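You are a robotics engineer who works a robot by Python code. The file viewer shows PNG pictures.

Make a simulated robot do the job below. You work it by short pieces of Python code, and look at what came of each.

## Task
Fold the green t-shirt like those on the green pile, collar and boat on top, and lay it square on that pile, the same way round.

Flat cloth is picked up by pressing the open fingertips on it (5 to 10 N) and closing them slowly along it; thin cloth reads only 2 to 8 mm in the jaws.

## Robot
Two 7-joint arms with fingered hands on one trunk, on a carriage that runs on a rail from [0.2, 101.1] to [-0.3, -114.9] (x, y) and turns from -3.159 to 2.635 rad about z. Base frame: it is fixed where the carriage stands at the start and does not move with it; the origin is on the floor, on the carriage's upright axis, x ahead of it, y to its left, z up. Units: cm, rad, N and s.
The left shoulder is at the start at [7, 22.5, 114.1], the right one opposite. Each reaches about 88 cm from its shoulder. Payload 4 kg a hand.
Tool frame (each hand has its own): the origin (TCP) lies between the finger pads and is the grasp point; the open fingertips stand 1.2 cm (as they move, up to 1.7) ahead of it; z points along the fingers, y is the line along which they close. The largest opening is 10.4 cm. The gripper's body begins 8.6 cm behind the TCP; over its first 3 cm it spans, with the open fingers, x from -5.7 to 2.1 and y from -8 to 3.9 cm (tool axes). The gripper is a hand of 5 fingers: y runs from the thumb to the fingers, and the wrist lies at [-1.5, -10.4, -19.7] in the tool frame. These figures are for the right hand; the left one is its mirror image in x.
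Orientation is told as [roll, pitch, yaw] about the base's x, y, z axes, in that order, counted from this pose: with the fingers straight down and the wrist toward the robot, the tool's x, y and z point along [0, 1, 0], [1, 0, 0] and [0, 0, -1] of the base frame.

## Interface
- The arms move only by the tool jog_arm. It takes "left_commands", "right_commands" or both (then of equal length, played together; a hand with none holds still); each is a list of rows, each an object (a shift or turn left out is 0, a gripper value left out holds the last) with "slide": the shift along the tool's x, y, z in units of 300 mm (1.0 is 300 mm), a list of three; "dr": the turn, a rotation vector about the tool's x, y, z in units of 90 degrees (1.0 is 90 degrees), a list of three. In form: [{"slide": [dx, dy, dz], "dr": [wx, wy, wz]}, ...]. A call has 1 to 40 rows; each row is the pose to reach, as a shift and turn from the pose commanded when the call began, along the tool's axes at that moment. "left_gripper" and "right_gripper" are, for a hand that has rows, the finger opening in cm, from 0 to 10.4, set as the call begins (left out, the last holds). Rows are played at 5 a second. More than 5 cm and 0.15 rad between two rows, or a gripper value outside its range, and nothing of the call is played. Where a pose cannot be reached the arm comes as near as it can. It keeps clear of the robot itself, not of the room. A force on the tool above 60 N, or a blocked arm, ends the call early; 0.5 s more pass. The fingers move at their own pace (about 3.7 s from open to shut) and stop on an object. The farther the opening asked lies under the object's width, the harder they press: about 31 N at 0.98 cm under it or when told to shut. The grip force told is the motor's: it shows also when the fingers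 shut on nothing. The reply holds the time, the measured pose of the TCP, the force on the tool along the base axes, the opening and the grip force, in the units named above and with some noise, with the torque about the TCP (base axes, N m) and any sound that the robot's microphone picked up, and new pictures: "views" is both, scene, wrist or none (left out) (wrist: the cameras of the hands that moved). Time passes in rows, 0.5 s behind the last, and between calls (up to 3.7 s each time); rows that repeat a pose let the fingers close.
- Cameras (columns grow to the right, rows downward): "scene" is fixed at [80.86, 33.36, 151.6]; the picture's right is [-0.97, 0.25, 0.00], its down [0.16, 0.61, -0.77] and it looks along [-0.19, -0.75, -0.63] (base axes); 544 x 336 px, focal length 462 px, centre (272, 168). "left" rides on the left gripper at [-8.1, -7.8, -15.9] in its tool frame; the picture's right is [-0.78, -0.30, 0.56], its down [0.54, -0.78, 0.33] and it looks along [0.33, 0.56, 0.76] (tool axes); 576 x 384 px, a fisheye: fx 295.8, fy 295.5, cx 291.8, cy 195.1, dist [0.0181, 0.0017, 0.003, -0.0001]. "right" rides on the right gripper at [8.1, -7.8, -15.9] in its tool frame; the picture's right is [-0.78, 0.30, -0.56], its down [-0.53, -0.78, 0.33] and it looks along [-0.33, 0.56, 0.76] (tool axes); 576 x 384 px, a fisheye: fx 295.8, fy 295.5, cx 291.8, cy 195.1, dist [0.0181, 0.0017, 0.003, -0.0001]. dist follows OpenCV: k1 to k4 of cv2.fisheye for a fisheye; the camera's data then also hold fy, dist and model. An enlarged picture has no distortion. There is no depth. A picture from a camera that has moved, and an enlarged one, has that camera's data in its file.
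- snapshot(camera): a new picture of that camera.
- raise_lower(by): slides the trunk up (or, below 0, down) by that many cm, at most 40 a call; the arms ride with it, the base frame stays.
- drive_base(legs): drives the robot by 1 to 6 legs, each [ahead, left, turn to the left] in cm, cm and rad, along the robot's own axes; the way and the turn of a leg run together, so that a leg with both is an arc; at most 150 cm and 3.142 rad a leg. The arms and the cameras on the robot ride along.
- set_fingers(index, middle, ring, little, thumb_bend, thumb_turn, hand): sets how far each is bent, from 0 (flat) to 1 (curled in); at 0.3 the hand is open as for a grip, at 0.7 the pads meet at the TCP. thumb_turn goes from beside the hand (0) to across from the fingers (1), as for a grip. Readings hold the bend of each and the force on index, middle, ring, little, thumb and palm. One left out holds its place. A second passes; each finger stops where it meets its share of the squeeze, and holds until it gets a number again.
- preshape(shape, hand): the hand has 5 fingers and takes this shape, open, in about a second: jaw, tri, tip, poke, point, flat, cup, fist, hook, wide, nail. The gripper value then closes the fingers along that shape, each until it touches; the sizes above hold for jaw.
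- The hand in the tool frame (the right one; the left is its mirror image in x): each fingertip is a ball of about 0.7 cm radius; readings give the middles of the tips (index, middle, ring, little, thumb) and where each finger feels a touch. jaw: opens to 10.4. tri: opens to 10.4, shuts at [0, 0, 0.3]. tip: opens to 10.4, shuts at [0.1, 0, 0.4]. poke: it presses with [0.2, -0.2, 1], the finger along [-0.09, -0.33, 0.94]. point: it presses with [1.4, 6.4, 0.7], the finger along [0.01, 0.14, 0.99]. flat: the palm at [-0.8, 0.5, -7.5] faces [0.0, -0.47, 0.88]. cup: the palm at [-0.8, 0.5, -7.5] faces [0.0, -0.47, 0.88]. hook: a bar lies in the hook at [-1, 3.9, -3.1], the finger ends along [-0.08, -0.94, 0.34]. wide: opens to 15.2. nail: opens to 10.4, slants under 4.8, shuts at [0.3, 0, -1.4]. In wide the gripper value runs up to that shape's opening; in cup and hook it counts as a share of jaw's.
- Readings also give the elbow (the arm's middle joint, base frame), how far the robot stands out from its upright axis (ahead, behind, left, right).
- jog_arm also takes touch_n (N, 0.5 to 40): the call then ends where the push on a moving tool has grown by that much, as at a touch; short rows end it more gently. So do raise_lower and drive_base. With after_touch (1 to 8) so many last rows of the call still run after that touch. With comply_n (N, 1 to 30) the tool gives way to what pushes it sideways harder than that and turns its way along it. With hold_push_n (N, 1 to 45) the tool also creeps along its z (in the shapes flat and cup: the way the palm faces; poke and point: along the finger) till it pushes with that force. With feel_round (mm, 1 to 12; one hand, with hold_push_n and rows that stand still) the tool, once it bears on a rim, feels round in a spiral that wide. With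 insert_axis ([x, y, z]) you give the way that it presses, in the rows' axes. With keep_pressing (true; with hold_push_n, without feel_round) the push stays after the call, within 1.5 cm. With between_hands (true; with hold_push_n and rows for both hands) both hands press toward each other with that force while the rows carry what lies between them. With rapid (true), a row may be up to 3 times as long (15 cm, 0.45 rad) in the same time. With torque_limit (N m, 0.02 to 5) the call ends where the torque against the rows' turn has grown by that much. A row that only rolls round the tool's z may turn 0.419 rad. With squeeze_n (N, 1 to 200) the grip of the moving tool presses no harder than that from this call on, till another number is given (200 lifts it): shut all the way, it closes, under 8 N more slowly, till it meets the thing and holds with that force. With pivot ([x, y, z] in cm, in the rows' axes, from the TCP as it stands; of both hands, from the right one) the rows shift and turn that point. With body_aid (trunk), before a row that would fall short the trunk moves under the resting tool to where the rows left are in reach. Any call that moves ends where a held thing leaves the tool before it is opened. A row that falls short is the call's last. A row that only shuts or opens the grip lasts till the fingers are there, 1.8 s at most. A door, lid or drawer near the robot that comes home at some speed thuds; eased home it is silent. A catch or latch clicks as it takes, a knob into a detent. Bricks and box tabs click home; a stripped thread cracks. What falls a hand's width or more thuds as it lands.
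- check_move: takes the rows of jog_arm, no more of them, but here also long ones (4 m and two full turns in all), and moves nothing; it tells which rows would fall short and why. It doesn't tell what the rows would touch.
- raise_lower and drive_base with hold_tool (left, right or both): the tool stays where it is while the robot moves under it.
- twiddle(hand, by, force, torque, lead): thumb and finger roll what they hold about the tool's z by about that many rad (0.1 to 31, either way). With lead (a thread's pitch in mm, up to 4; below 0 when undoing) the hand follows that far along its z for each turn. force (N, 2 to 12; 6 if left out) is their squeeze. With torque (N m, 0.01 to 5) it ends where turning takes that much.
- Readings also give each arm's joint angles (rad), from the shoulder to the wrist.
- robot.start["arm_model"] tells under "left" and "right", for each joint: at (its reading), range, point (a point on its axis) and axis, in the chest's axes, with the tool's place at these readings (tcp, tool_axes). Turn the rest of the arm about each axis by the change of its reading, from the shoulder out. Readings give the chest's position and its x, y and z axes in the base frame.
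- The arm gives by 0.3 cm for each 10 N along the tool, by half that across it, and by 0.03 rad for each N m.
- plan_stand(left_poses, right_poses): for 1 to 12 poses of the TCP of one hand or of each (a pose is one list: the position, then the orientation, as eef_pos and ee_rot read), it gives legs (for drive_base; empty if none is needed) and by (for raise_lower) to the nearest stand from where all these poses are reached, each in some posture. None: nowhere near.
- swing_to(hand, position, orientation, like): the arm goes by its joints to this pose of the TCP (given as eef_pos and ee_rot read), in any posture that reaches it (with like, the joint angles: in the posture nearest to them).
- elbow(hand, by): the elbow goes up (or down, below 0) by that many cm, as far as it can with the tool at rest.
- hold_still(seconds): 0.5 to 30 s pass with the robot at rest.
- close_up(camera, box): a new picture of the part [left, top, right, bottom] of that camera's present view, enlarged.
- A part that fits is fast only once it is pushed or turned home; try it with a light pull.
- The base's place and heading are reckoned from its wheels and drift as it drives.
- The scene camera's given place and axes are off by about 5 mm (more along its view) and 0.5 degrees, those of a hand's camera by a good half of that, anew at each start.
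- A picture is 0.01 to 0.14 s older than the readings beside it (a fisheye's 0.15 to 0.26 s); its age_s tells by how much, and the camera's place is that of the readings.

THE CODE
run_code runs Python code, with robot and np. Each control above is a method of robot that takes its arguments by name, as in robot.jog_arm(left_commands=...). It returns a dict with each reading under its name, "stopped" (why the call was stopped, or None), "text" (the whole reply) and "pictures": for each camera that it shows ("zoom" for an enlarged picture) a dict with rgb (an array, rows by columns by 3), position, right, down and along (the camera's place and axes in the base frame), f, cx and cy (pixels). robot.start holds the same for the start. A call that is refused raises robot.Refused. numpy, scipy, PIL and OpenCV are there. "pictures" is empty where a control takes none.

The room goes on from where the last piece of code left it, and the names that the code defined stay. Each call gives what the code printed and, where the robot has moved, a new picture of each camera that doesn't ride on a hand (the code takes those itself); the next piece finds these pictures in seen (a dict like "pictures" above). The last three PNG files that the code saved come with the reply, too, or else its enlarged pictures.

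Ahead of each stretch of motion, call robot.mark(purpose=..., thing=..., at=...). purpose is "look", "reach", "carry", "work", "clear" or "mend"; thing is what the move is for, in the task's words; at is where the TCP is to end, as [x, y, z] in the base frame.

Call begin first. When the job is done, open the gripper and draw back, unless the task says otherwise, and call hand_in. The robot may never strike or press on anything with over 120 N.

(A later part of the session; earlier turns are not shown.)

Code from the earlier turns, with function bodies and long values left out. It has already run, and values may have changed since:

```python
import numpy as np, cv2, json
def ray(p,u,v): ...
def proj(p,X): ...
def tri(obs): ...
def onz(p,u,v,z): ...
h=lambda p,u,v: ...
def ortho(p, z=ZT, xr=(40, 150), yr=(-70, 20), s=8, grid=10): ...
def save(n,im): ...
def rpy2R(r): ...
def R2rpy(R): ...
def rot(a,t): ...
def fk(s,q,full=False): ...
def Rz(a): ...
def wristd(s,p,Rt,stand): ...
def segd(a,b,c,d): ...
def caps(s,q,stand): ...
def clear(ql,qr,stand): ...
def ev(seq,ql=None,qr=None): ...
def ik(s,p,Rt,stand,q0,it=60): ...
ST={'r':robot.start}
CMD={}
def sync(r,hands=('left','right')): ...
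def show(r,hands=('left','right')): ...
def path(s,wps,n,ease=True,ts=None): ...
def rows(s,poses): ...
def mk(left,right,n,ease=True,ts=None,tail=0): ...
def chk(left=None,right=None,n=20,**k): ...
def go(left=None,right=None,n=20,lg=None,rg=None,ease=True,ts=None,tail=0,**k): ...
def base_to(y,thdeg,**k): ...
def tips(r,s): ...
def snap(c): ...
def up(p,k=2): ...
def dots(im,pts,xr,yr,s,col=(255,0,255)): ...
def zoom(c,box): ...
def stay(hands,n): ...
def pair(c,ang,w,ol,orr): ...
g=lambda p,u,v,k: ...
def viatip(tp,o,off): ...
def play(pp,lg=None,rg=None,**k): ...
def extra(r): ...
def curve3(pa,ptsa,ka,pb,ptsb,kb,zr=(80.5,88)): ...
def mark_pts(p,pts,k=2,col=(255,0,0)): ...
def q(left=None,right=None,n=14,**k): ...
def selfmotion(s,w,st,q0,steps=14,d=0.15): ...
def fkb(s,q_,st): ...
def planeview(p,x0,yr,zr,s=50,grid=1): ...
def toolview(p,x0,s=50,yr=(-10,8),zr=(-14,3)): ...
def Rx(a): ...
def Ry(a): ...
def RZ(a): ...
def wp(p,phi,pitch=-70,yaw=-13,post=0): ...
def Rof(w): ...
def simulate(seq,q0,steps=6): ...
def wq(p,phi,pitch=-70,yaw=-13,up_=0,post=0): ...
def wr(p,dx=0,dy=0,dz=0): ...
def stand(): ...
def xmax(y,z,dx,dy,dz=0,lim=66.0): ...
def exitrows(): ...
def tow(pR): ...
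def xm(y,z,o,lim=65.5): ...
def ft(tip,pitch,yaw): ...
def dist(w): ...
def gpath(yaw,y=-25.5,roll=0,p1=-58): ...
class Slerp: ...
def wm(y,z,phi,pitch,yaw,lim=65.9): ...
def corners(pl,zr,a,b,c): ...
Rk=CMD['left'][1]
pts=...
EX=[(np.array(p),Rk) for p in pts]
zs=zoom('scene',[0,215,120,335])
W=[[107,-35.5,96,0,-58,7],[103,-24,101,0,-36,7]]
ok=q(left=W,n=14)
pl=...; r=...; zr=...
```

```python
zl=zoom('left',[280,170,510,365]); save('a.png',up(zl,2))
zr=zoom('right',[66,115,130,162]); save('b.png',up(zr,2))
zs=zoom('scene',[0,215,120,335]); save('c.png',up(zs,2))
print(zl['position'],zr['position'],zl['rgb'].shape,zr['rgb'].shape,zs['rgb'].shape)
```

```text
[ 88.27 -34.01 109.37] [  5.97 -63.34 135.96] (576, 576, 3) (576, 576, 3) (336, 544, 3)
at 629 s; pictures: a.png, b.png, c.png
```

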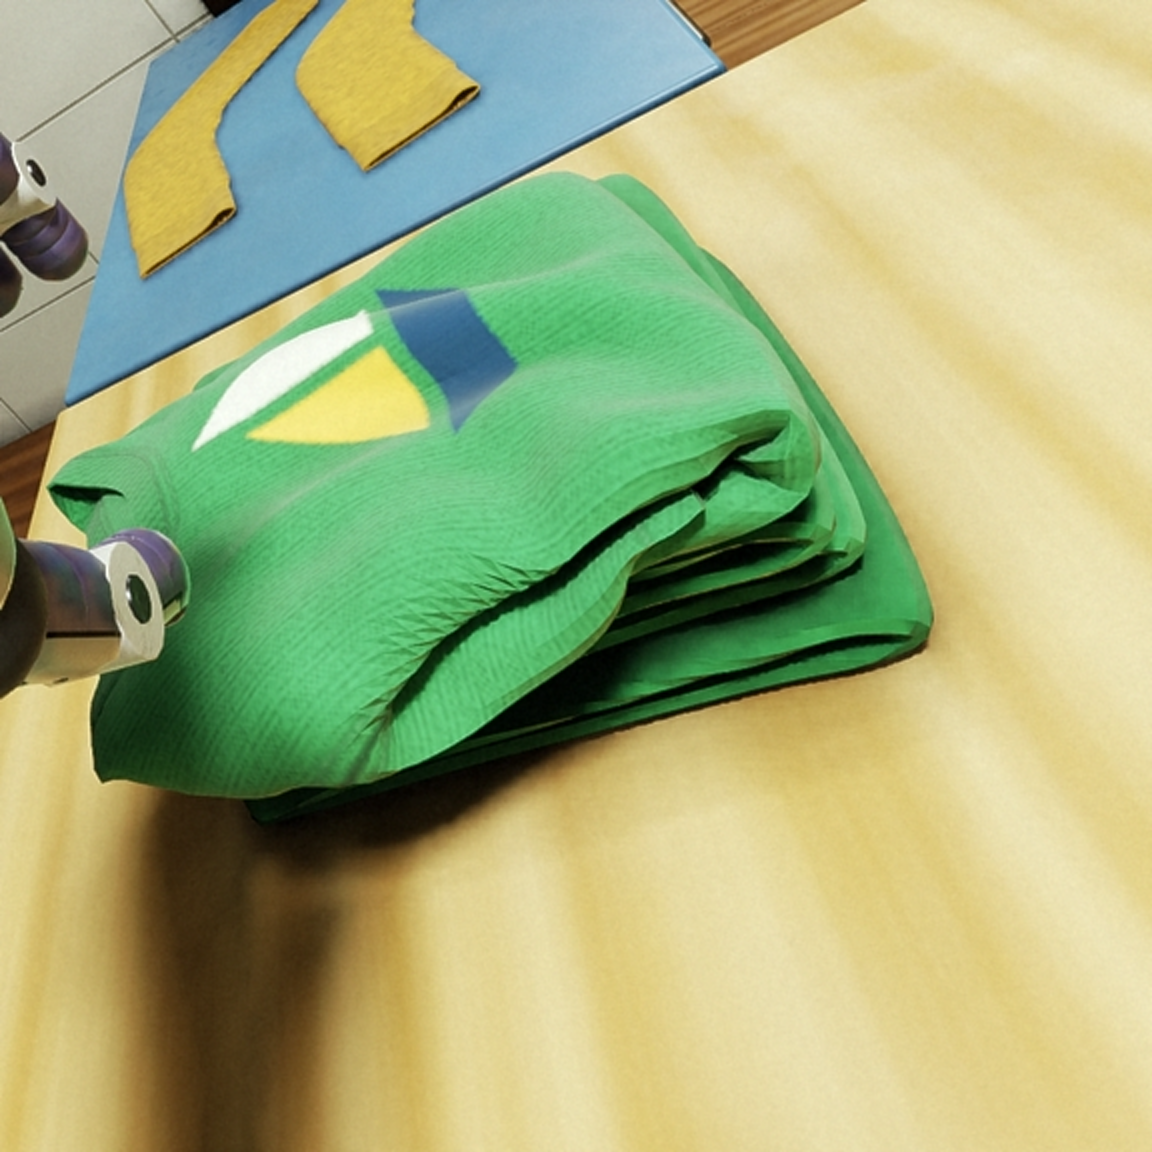

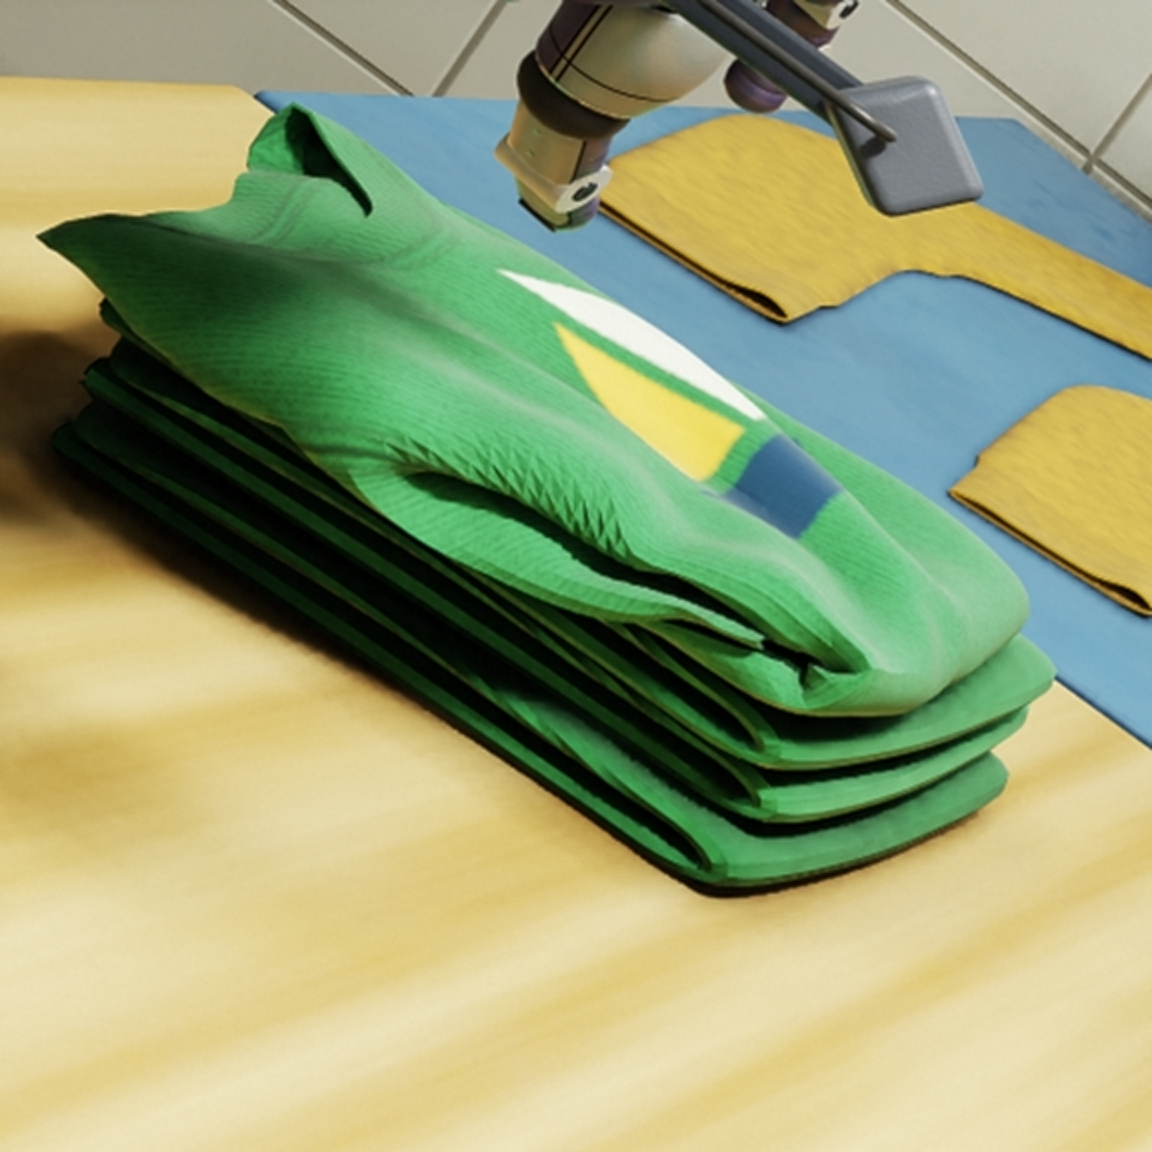

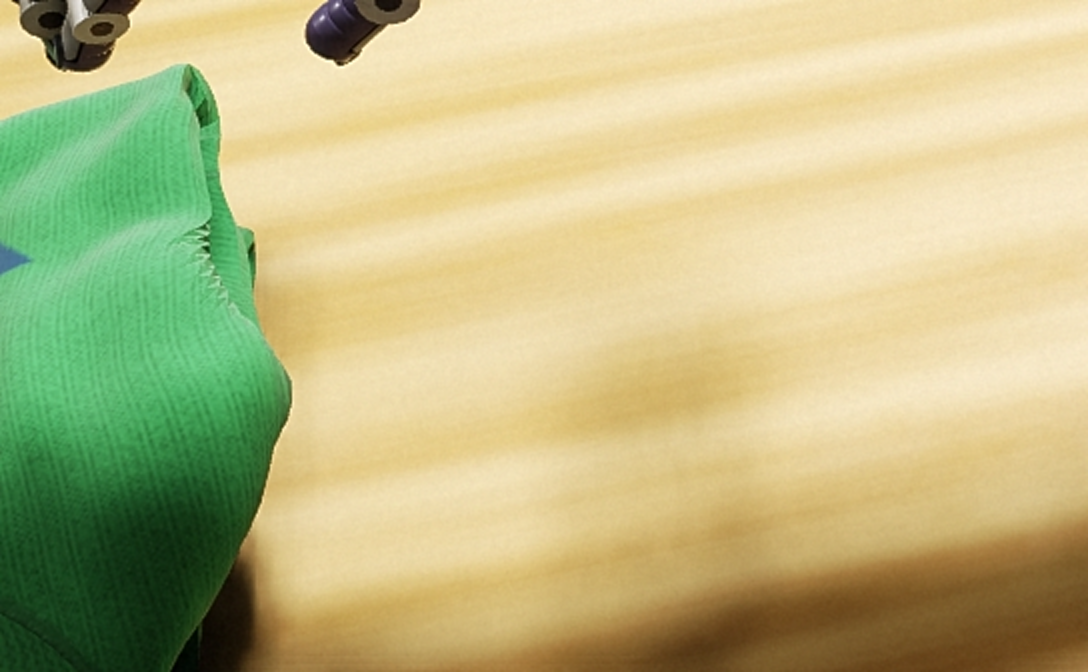

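```python
F={'white tip':[(zl,193,450),(zr,498,270)],
'yellow tip':[(zl,246,436),(zr,555,321)],
'yellow near':[(zl,430,428),(zr,705,484)],
'yellow mast':[(zl,383,346),(zr,745,430)],
'white mast':[(zl,372,332),(zr,765,421)],
'hull near top':[(zl,456,433),(zs,32,261),(zr,720,497)],
'hull near top LS':[(zl,456,433),(zs,32,261)],
'hull near bot':[(zl,518,368),(zr,800,540)],
'hull far bot':[(zl,462,290),(zr,845,493)],
'near shoulder':[(zl,102,781),(zr,37,237)],
'far collar':[(zl,48,488),(zr,293,103)],
'near fold top':[(zl,790,412),(zr,868,672),(zs,188,68)],
'near fold top LS':[(zl,790,412),(zs,188,68)],
'armpit':[(zl,375,735),(zr,385,445)],
'far fold':[(zl,570,172),(zr,1020,590)],
'pile bottom near fold':[(zl,925,640),(zr,720,885)],
'pile top near fold':[(zl,828,535),(zr,772,750)],
'pile bottom near collar':[(zl,255,815),(zr,55,440)],
'pile top far fold':[(zl,625,176),(zr,1055,670)],
}
for k_,v in F.items(): print(k_,*tri([g(p,u,w,2) for p,u,w in v]))
```

```text
white tip [114.58 -18.11  90.78] [0.45, 0.45]
yellow tip [113.76 -20.32  90.94] [0.43, 0.43]
yellow near [110.77 -26.47  90.91] [0.09, 0.09]
yellow mast [113.06 -25.9   92.13] [0.27, 0.27]
white mast [113.23 -25.98  92.62] [0.14, 0.14]
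hull near top [112.05 -26.51  89.9 ] [0.43, 0.13, 0.37]
hull near top LS [112.2  -26.68  89.47] [0.16, 0.16]
hull near bot [111.53 -29.01  90.92] [0.12, 0.12]
hull far bot [114.19 -28.43  91.92] [0.17, 0.17]
near shoulder [107.42 -12.2   86.57] [0.59, 0.59]
far collar [118.33  -9.92  89.52] [0.53, 0.53]
near fold top [108.4  -33.57  89.99] [0.41, 0.33, 0.24]
near fold top LS [108.71 -33.95  89.55] [0.16, 0.16]
armpit [104.06 -22.8   89.23] [0.55, 0.55]
far fold [119.48 -32.14  90.57] [0.1, 0.1]
pile bottom near fold [108.12 -33.63  82.  ] [0.16, 0.16]
pile top near fold [107.27 -33.03  86.99] [0.27, 0.27]
pile bottom near collar [108.79 -14.3   81.33] [0.46, 0.46]
pile top far fold [122.85 -33.37  87.56] [0.01, 0.01]
at 629 s; pictures: none, as the robot has not moved
```

```python
zl2=zoom('left',[335,245,480,365]); save('a.png',(255*(up(zl2,2)/255.)**0.7))
zr2=zoom('right',[66,120,110,153]); save('b.png',(255*(up(zr2,2)/255.)**0.6))
for nm,u,v in [('bulge',290,385),('e2',262,500),('e3',215,590),('e4',175,670),('c',252,230),('e0',262,325),('jag',210,225),('f',218,120)]:
    p_,uu,vv=g(zs,u,v,2)
    print(nm,[onz(zs,uu,vv,z_).tolist() for z_ in (81,87,88,89)])
for nm,u,v in [('sh',102,781),('e',230,797),('e',340,785),('e',450,745),('e',560,670),('e',620,600),('e',632,570),('cuff',703,510),('pan',540,580),('pan',420,680),('low',720,545),('low',800,505)]:
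    p_,uu,vv=g(zl,u,v,2)
    print(nm,[onz(zl,uu,vv,z_).tolist() for z_ in (86.5,87.5,88.5)])
```

```text
bulge [[107.44, -27.37, 81.0], [105.18, -22.21, 87.0], [104.81, -21.35, 88.0], [104.43, -20.49, 89.0]]
e2 [[107.81, -22.93, 81.0], [105.52, -18.15, 87.0], [105.14, -17.35, 88.0], [104.76, -16.55, 89.0]]
e3 [[108.83, -19.88, 81.0], [106.45, -15.36, 87.0], [106.05, -14.6, 88.0], [105.66, -13.85, 89.0]]
e4 [[109.63, -17.31, 81.0], [107.18, -13.0, 87.0], [106.77, -12.29, 88.0], [106.37, -11.57, 89.0]]
c [[109.46, -34.63, 81.0], [107.03, -28.85, 87.0], [106.63, -27.89, 88.0], [106.22, -26.93, 89.0]]
e0 [[108.63, -30.19, 81.0], [106.27, -24.79, 87.0], [105.88, -23.89, 88.0], [105.49, -22.99, 89.0]]
jag [[110.92, -35.23, 81.0], [108.36, -29.4, 87.0], [107.94, -28.43, 88.0], [107.51, -27.46, 89.0]]
f [[111.3, -40.39, 81.0], [108.71, -34.12, 87.0], [108.28, -33.08, 88.0], [107.85, -32.03, 89.0]]
sh [[107.22, -12.93, 86.5], [106.39, -13.85, 87.5], [105.56, -14.77, 88.5]]
e [[105.62, -17.58, 86.5], [104.86, -18.3, 87.5], [104.1, -19.02, 88.5]]
e [[105.14, -20.88, 86.5], [104.41, -21.46, 87.5], [103.67, -22.03, 88.5]]
e [[105.41, -23.89, 86.5], [104.66, -24.33, 87.5], [103.91, -24.77, 88.5]]
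e [[106.52, -26.85, 86.5], [105.72, -27.16, 87.5], [104.92, -27.48, 88.5]]
e [[107.87, -28.64, 86.5], [107.02, -28.87, 87.5], [106.16, -29.11, 88.5]]
e [[108.59, -29.13, 86.5], [107.7, -29.34, 87.5], [106.81, -29.55, 88.5]]
cuff [[109.62, -31.14, 86.5], [108.68, -31.26, 87.5], [107.75, -31.39, 88.5]]
pan [[109.16, -26.93, 86.5], [108.25, -27.24, 87.5], [107.34, -27.55, 88.5]]
pan [[107.37, -23.34, 86.5], [106.53, -23.81, 87.5], [105.7, -24.27, 88.5]]
low [[108.5, -31.16, 86.5], [107.61, -31.28, 87.5], [106.73, -31.41, 88.5]]
low [[108.87, -33.05, 86.5], [107.97, -33.09, 87.5], [107.07, -33.13, 88.5]]
at 629 s; pictures: a.png, b.png
```

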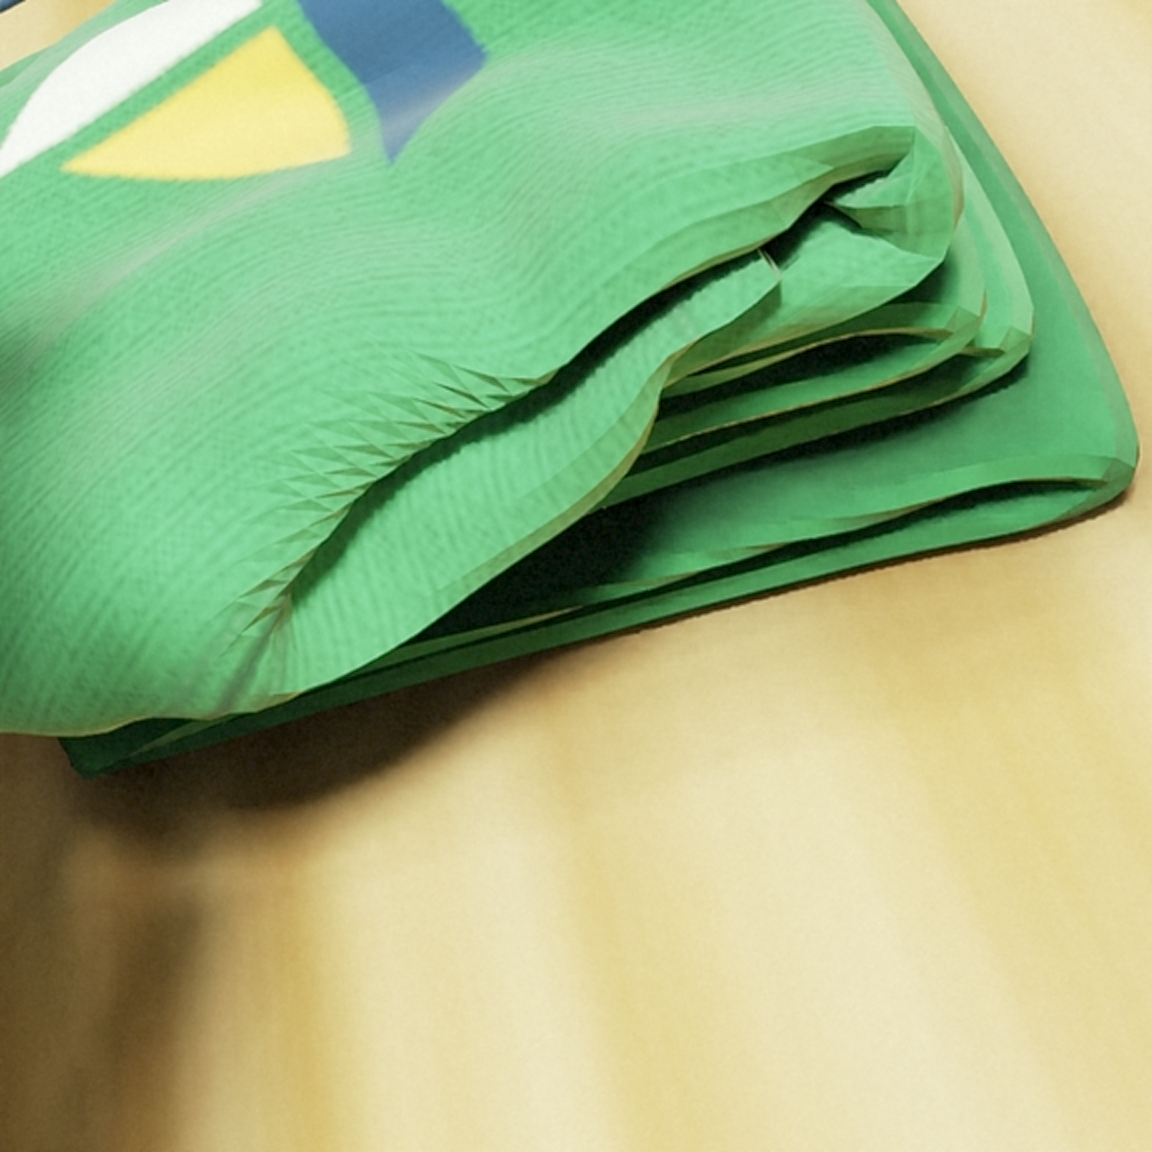

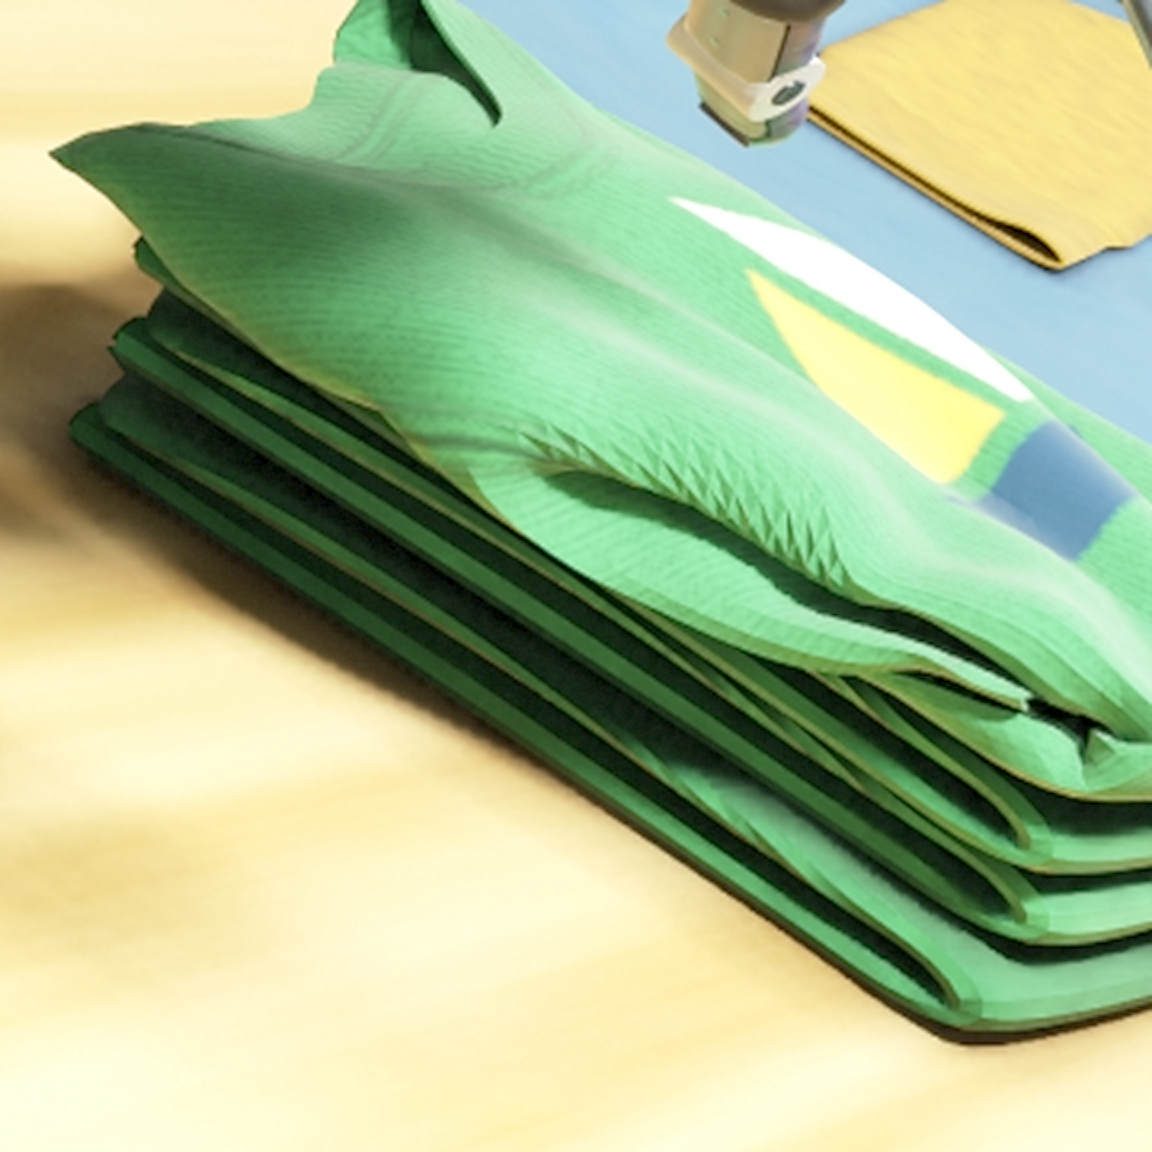

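```python
for tip,pitch,yaw in [((111.6,-20.2,92),-32,11),((111.8,-20.3,87.7),-32,11),((115.6,-21.1,87.7),-32,5),((115.9,-21.1,87.7),-32,5),((115.9,-21.1,87.7),-36,5),((115.9,-21.1,87.7),-40,5)]:
    w=ft(tip,pitch,yaw); print(np.round(w,2),round(wristd('left',np.array(w[:3]),Rof(w),stand()),2))
W=[ft((111.3,-20.2,93),-32,11),ft((111.8,-20.3,87.7),-32,11),ft((115.6,-21.1,87.7),-32,5)]
q(left=W,n=20)
print(robot.start['arm_model']['left'].keys() if isinstance(robot.start['arm_model']['left'],dict) else robot.start['arm_model']['left'])
print([j['range'] for j in robot.start['arm_model']['left']['joints']] if 'joints' in robot.start['arm_model']['left'] else '')
```

```text
[105.2  -22.56  87.55   0.   -32.    11.  ] 62.71
[105.4  -22.66  83.25   0.   -32.    11.  ] 62.81
[108.99 -22.78  83.25   0.   -32.     5.  ] 66.41
[109.29 -22.78  83.25   0.   -32.     5.  ] 66.71
[109.61 -22.75  82.79   0.   -36.     5.  ] 66.35
[109.97 -22.72  82.35   0.   -40.     5.  ] 66.17
    ['left hand would fall short: row 20 (row 20: the arm is stretched; short by 0.3 cm and 0.0 rad; no clear posture reaches the last pose from here; with body_aid the robot looks for a place from which the rows are in reach)']
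dict_keys(['at', 'range', 'point', 'axis', 'slides', 'tcp', 'tool_axes'])
at 629 s; pictures: scene
```

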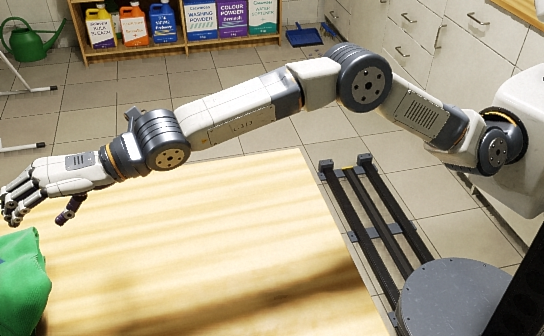

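```python
W=[ft((111.6,-20.2,92.0),-32,11)]
print(q(left=W+[ft((111.8,-20.3,87.7),-32,11),ft((115.2,-21.0,87.7),-35,5)],n=20))
robot.mark(purpose='reach',thing='green t-shirt',at=W[-1][:3])
r=robot.set_fingers(hand='left',index=.19,middle=.17,ring=.19,little=.15,thumb_bend=.34,thumb_turn=.15); keep=CMD['left']; sync(r); CMD['left']=keep; show(r,['left'])
print(np.round(r['left_fingertips'],2))
W=[ft((111.3,-20.2,95),-32,11)]
r=go(left=W,n=12)
print(np.round(r['left_fingertips'],2)); print(tips(r,'left').round(2)); print(r['left_joint angles'])
pl=snap('left'); save('a.png',up(pl,2))
zr=zoom('right',[60,112,135,172]); save('b.png',zr['rgb'])
```

```text
['every row is in reach']
True
t 630.6 stopped None base [-0.21, -30.0, -1.223] chest [-0.11, -30.01, 95.2]
  left [102.97, -24.1, 101.0] [ -0.1 -36.2   7. ] F [-0.6, 1.6, -0.7] w 12.11 g 0.0 ff [0.1, 0.1, 0.1, 0.1, 0.1, 0.0] el [51.4, -29.5, 114.7]
[[-0.76  7.31 -0.36]
 [ 1.19  8.09 -0.16]
 [ 2.91  7.45 -0.52]
 [ 4.66  6.45 -2.43]
 [-5.51 -5.52 -0.88]]
t 633.5 stopped None base [-0.21, -30.0, -1.223] chest [-0.11, -30.01, 95.2]
  left [104.92, -22.62, 90.58] [  0.2 -32.2  10.6] F [-0.6, 1.5, -0.9] w 13.75 g 0.0 ff [0.0, 0.0, 0.1, 0.1, 0.0, 0.1] el [54.9, -31.0, 108.2]
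  >> left joints allow a turn about the tool's z of: [0.698, -0.698]
[[ -0.76   7.31  -0.36]
 [  1.19   8.09  -0.16]
 [  2.91   7.45  -0.52]
 [  4.9    6.72  -2.61]
 [-10.23  -3.31  -5.77]]
[[110.95 -22.27  94.78]
 [111.34 -20.21  95.03]
 [110.3  -18.65  95.  ]
 [108.23 -17.02  96.38]
 [101.05 -33.77  93.67]]
[2.416, 0.96, 1.948, 0.768, -2.384, -0.112, -0.354]
at 634 s; pictures: scene, a.png, b.png
```

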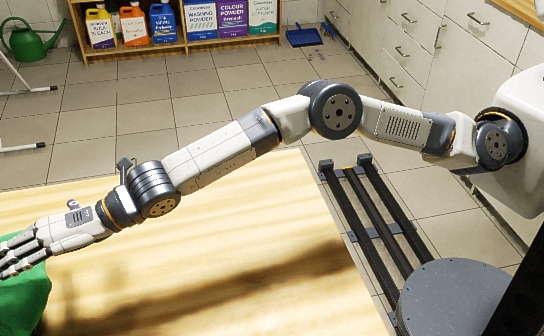

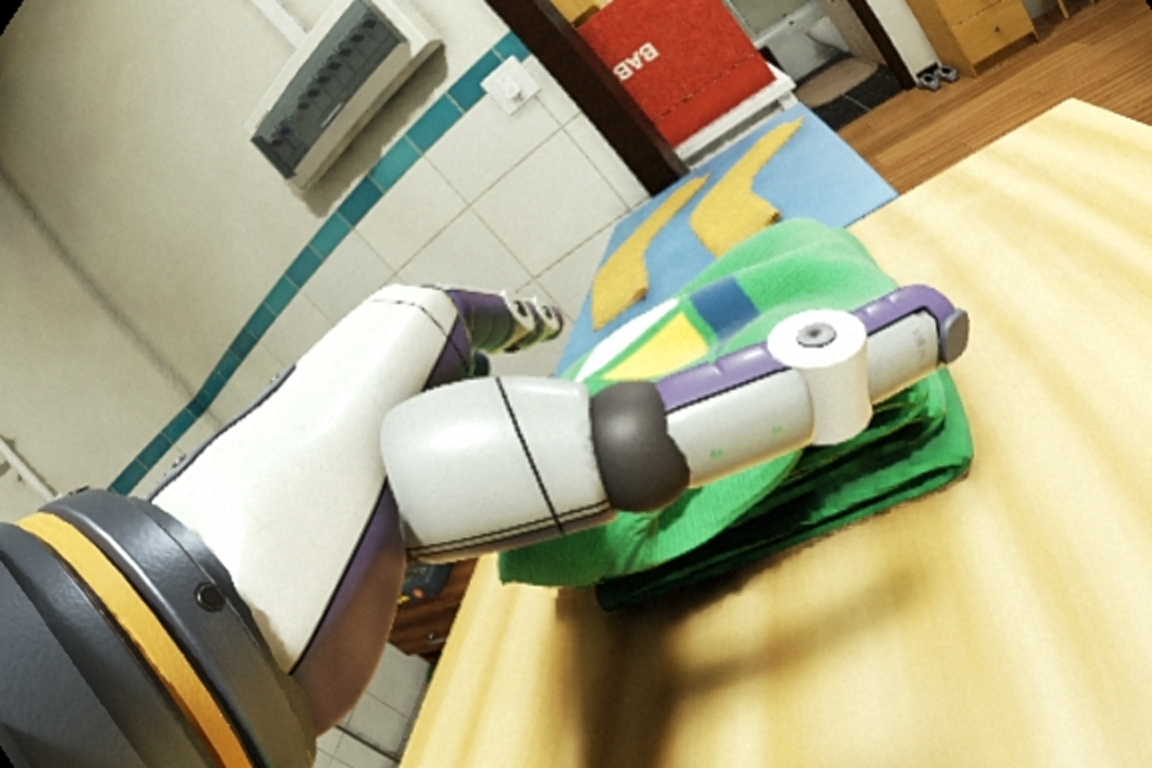

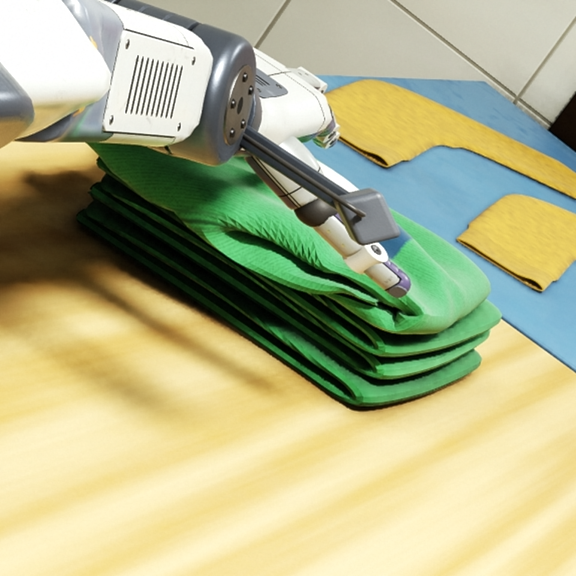

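```python
W=[ft((111.8,-20.3,89.5),-32,11),ft((112.0,-20.3,87.6),-32,11)]
robot.mark(purpose='reach',thing='green t-shirt',at=W[-1][:3])
r=go(left=W,n=14,ts=[1,2.0],touch_n=3.5)
print(tips(r,'left').round(2))
pl=snap('left'); save('a.png',up(pl,2))
zr=zoom('right',[60,112,135,172]); save('b.png',zr['rgb'])
zs=zoom('scene',[0,215,120,335]); save('c.png',zs['rgb'])
```

```text
t 637.9 stopped stopped in row 14 (left hand): the force on the tool changed by as much as was asked; the commanded pose now lies on the row's line, as far along as the tool got base [-0.21, -30.0, -1.223] chest [-0.16, -30.01, 95.2]
  left [105.63, -22.79, 83.41] [  0.1 -32.8  10.7] F [-1.6, 1.8, 1.6] w 13.82 g 0.1 ff [0.0, 0.0, 0.0, 0.0, 0.0, 0.0] el [56.2, -29.6, 104.4]
  >> left joints allow a turn about the tool's z of: [0.698, -0.175]
  >> stopped in row 14 (left hand): the force on the tool changed by as much as was asked; the commanded pose now lies on the row's line, as far along as the tool got
[[111.62 -22.42  87.76]
 [112.05 -20.45  88.08]
 [111.03 -18.81  88.08]
 [108.87 -17.19  89.25]
 [101.74 -33.95  86.45]]
at 638 s; pictures: scene, a.png, b.png, c.png
```

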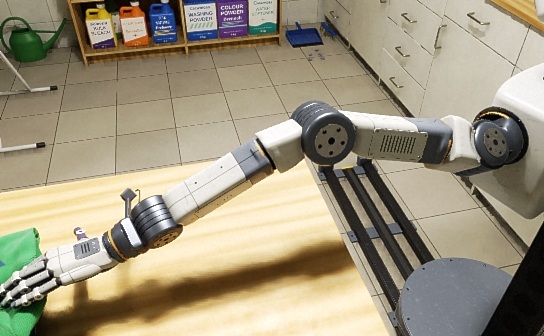

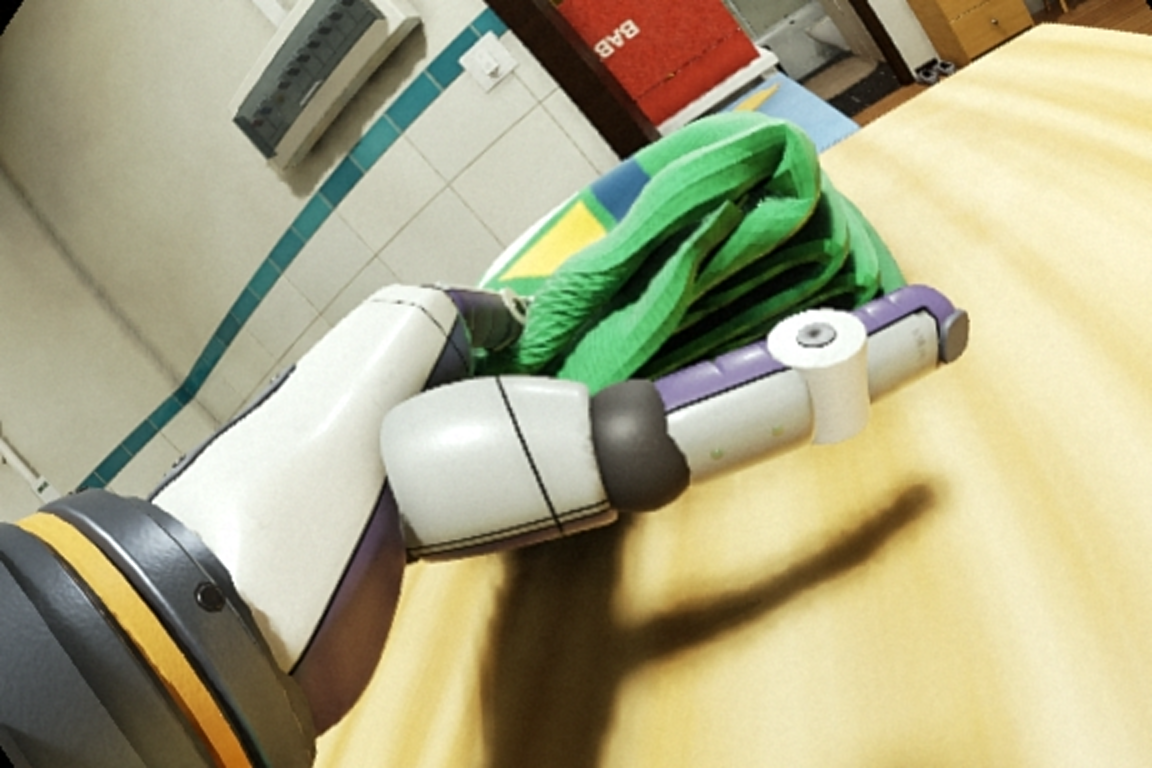

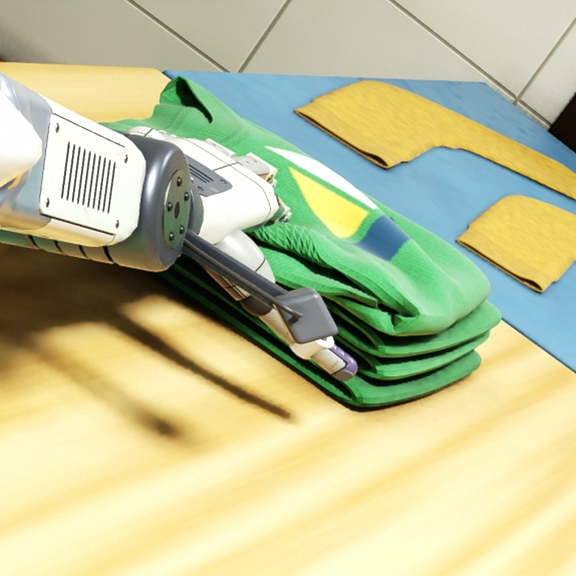

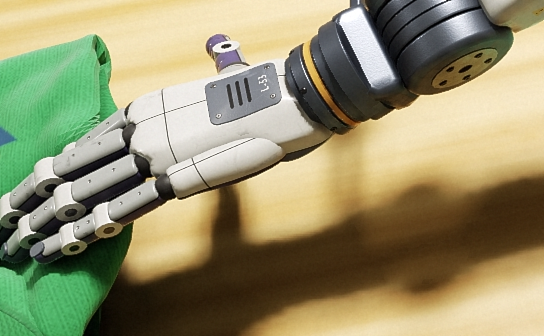

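```python
W=[ft((112.3,-20.4,87.75),-32,10.5),ft((115.2,-21.1,87.75),-34,5)]
print(wristd('left',np.array(W[-1][:3]),Rof(W[-1]),stand()))
if q(left=W,n=14):
    robot.mark(purpose='work',thing='green t-shirt',at=W[-1][:3])
    r=go(left=W,n=14)
    print(tips(r,'left').round(2))
    pl=snap('left'); save('a.png',up(pl,2))
    zr=zoom('right',[60,112,135,172]); save('b.png',zr['rgb'])
    zs=zoom('scene',[0,215,120,335]); save('c.png',zs['rgb'])
```

```text
65.80270548912091
    ['every row is in reach']
t 641.2 stopped None base [-0.21, -30.0, -1.223] chest [-0.16, -30.01, 95.19]
  left [108.71, -22.76, 83.07] [  0.1 -34.    4.9] F [-2.0, 2.2, 0.5] w 13.82 g 0.1 ff [0.0, 0.0, 0.1, 0.0, 0.0, 0.0] el [57.4, -27.1, 97.0]
  >> left joints allow a turn about the tool's z of: [0.0, 0.0]
[[114.49 -22.97  87.48]
 [115.23 -21.1   87.74]
 [114.27 -19.41  87.82]
 [112.38 -17.53  89.  ]
 [103.65 -33.48  85.99]]
at 641 s; pictures: scene, a.png, b.png, c.png
```

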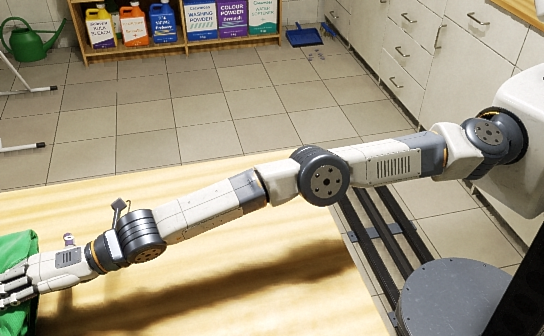

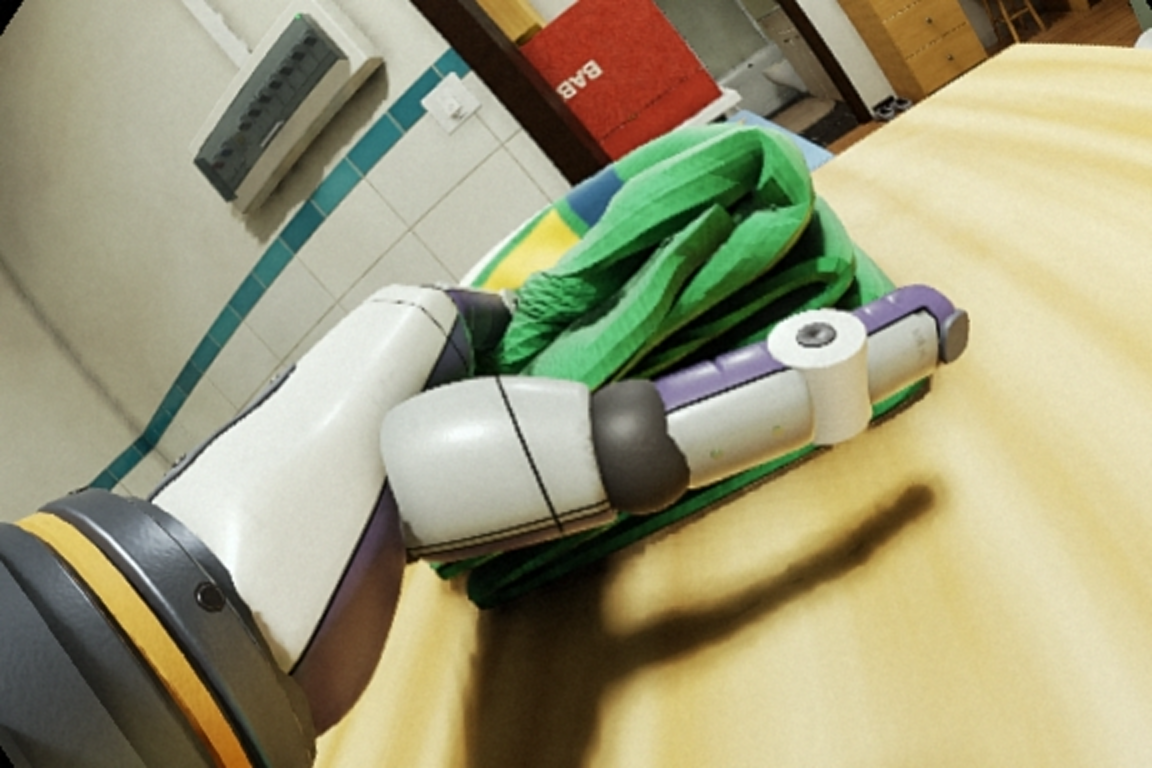

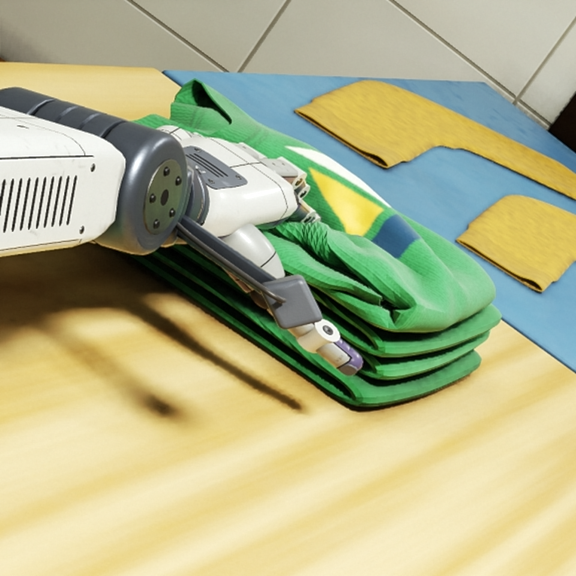

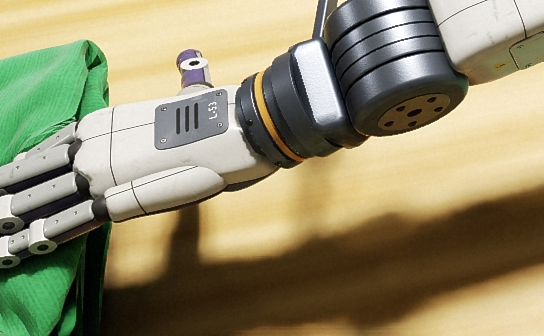

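```python
W=[ft((115.1,-21.1,91.5),-33,5),ft((113.5,-21,97),-32,6),ft((109.5,-20.5,106),-30,8)]
for w in W: print(np.round(w,1),wristd('left',np.array(w[:3]),Rof(w),stand()))
if q(left=W,n=16):
    robot.mark(purpose='clear',thing='green t-shirt',at=W[-1][:3])
    r=go(left=W,n=16)
    print(r['left_joint angles'])
    pl=snap('left'); save('a.png',up(pl,2))
    save('b.png',ortho(pl,88.5,(98,135),(-42,-2),22,5))
    zr=zoom('right',[66,115,130,162]); save('c.png',up(zr,2))
```

```text
[108.6 -22.8  86.9   0.  -33.    5. ] 65.8400993292419
[106.9 -22.8  92.5   0.  -32.    6. ] 64.87999661973844
[102.8 -22.5 101.8   0.  -30.    8. ] 63.38702157766252
    ['every row is in reach']
t 645.1 stopped None base [-0.21, -30.0, -1.223] chest [-0.11, -30.01, 95.19]
  left [102.94, -22.48, 101.74] [  0.2 -29.6   8. ] F [-0.9, 1.5, -0.8] w 13.79 g 0.0 ff [0.0, 0.0, 0.0, 0.0, 0.1, 0.0] el [53.1, -31.6, 111.7]
  >> left joints allow a turn about the tool's z of: [0.524, -0.698]
[2.503, 0.859, 1.641, 0.667, -2.253, -0.442, -0.337]
at 645 s; pictures: scene, a.png, b.png, c.png
```

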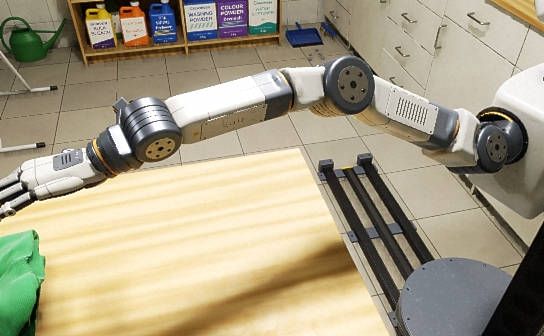

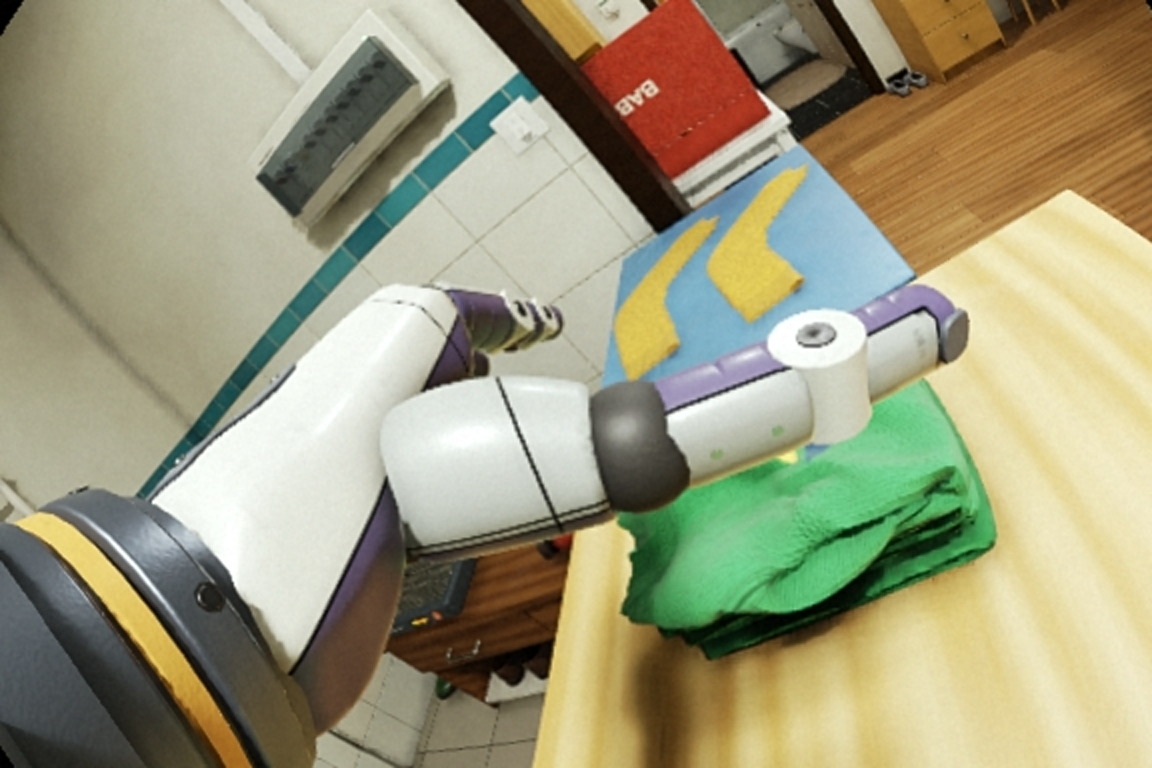

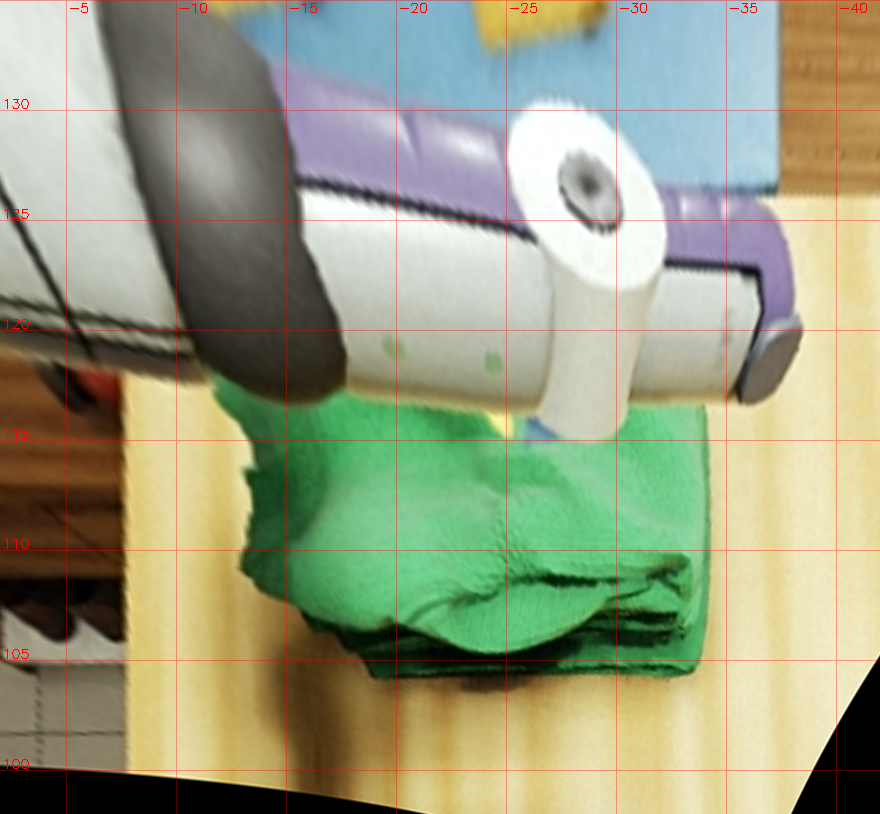

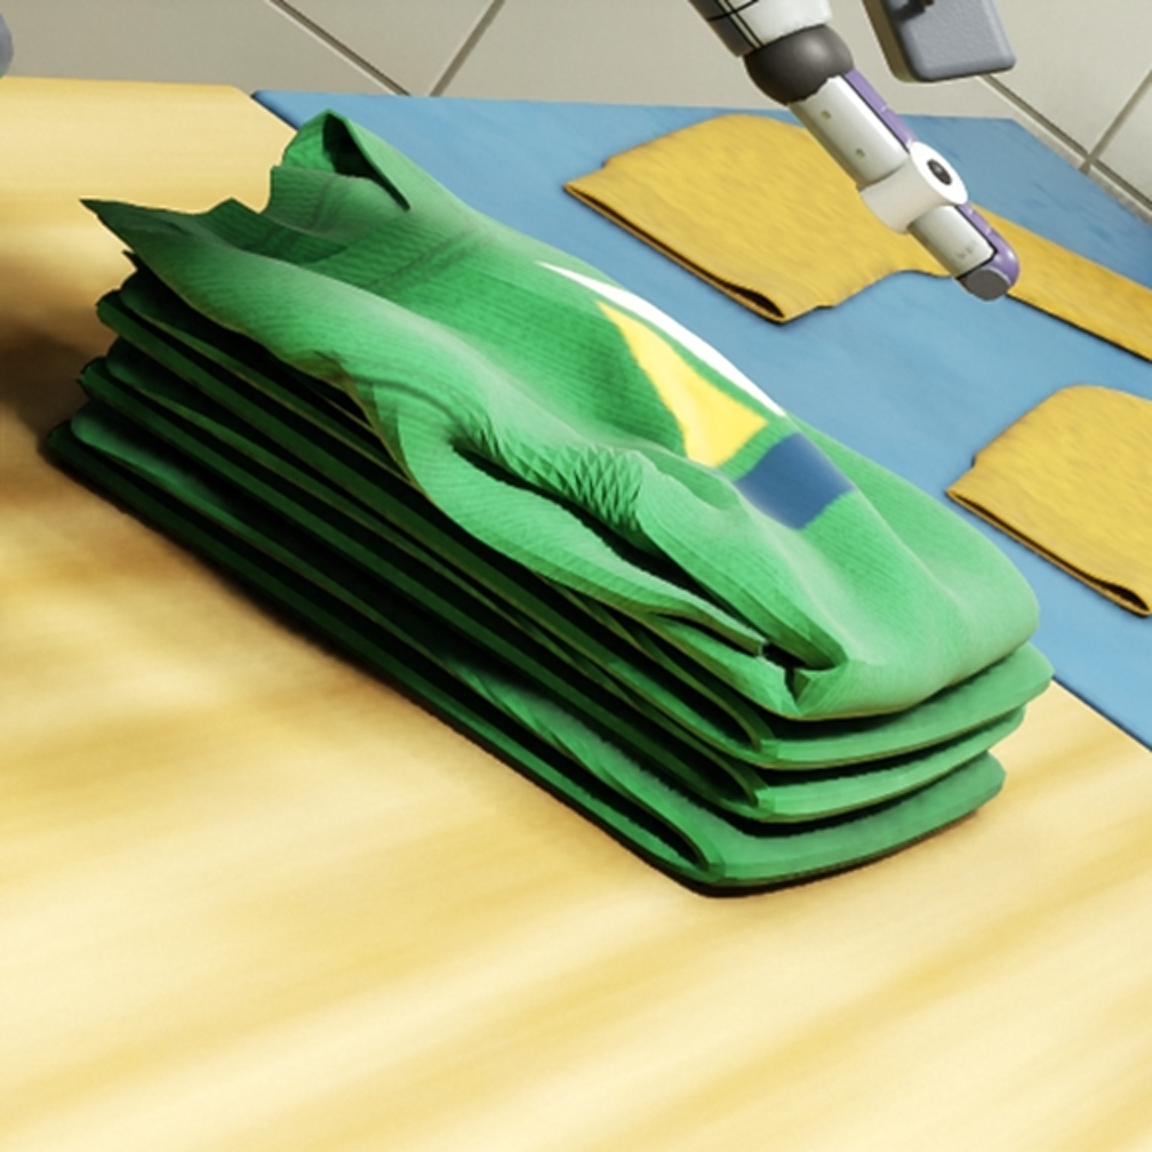

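```python
zs=zoom('scene',[0,215,120,335]); save('a.png',up(zs,2))
zl3=zoom('left',[295,185,510,345]); save('b.png',up(zl3,2))
for nm,o,n_,z_ in [('white tip',(498,270),(540,262),89.7),('yellow tip',(555,321),(598,300),89.7),('far collar',(293,103),(330,112),89),('near sh',(37,237),(80,200),87.2),('hull near bot',(800,540),(795,532),89.5),('hull far bot',(845,493),(853,490),90),('far fold',(1028,605),(1040,610),88.5)]:
    a=onz(zr,*g(zr,*o,2)[1:],z_); b=onz(zr,*g(zr,*n_,2)[1:],z_); print(nm,a,b,(b-a).round(1))
```

```text
white tip [117.87 -16.36  89.7 ] [120.36 -16.1   89.7 ] [2.5 0.3 0. ]
yellow tip [117.23 -18.55  89.7 ] [120.62 -17.8   89.7 ] [3.4 0.8 0. ]
far collar [120.82  -8.45  89.  ] [121.97  -8.8   89.  ] [ 1.2 -0.4  0. ]
near sh [107.04 -11.99  87.2 ] [110.46 -10.6   87.2 ] [3.4 1.4 0. ]
hull near bot [114.95 -27.83  89.5 ] [115.23 -27.51  89.5 ] [0.3 0.3 0. ]
hull far bot [118.9  -26.78  90.  ] [119.5  -26.72  90.  ] [0.6 0.1 0. ]
far fold [124.02 -31.32  88.5 ] [124.29 -31.62  88.5 ] [ 0.3 -0.3  0. ]
at 645 s; pictures: a.png, b.png
```

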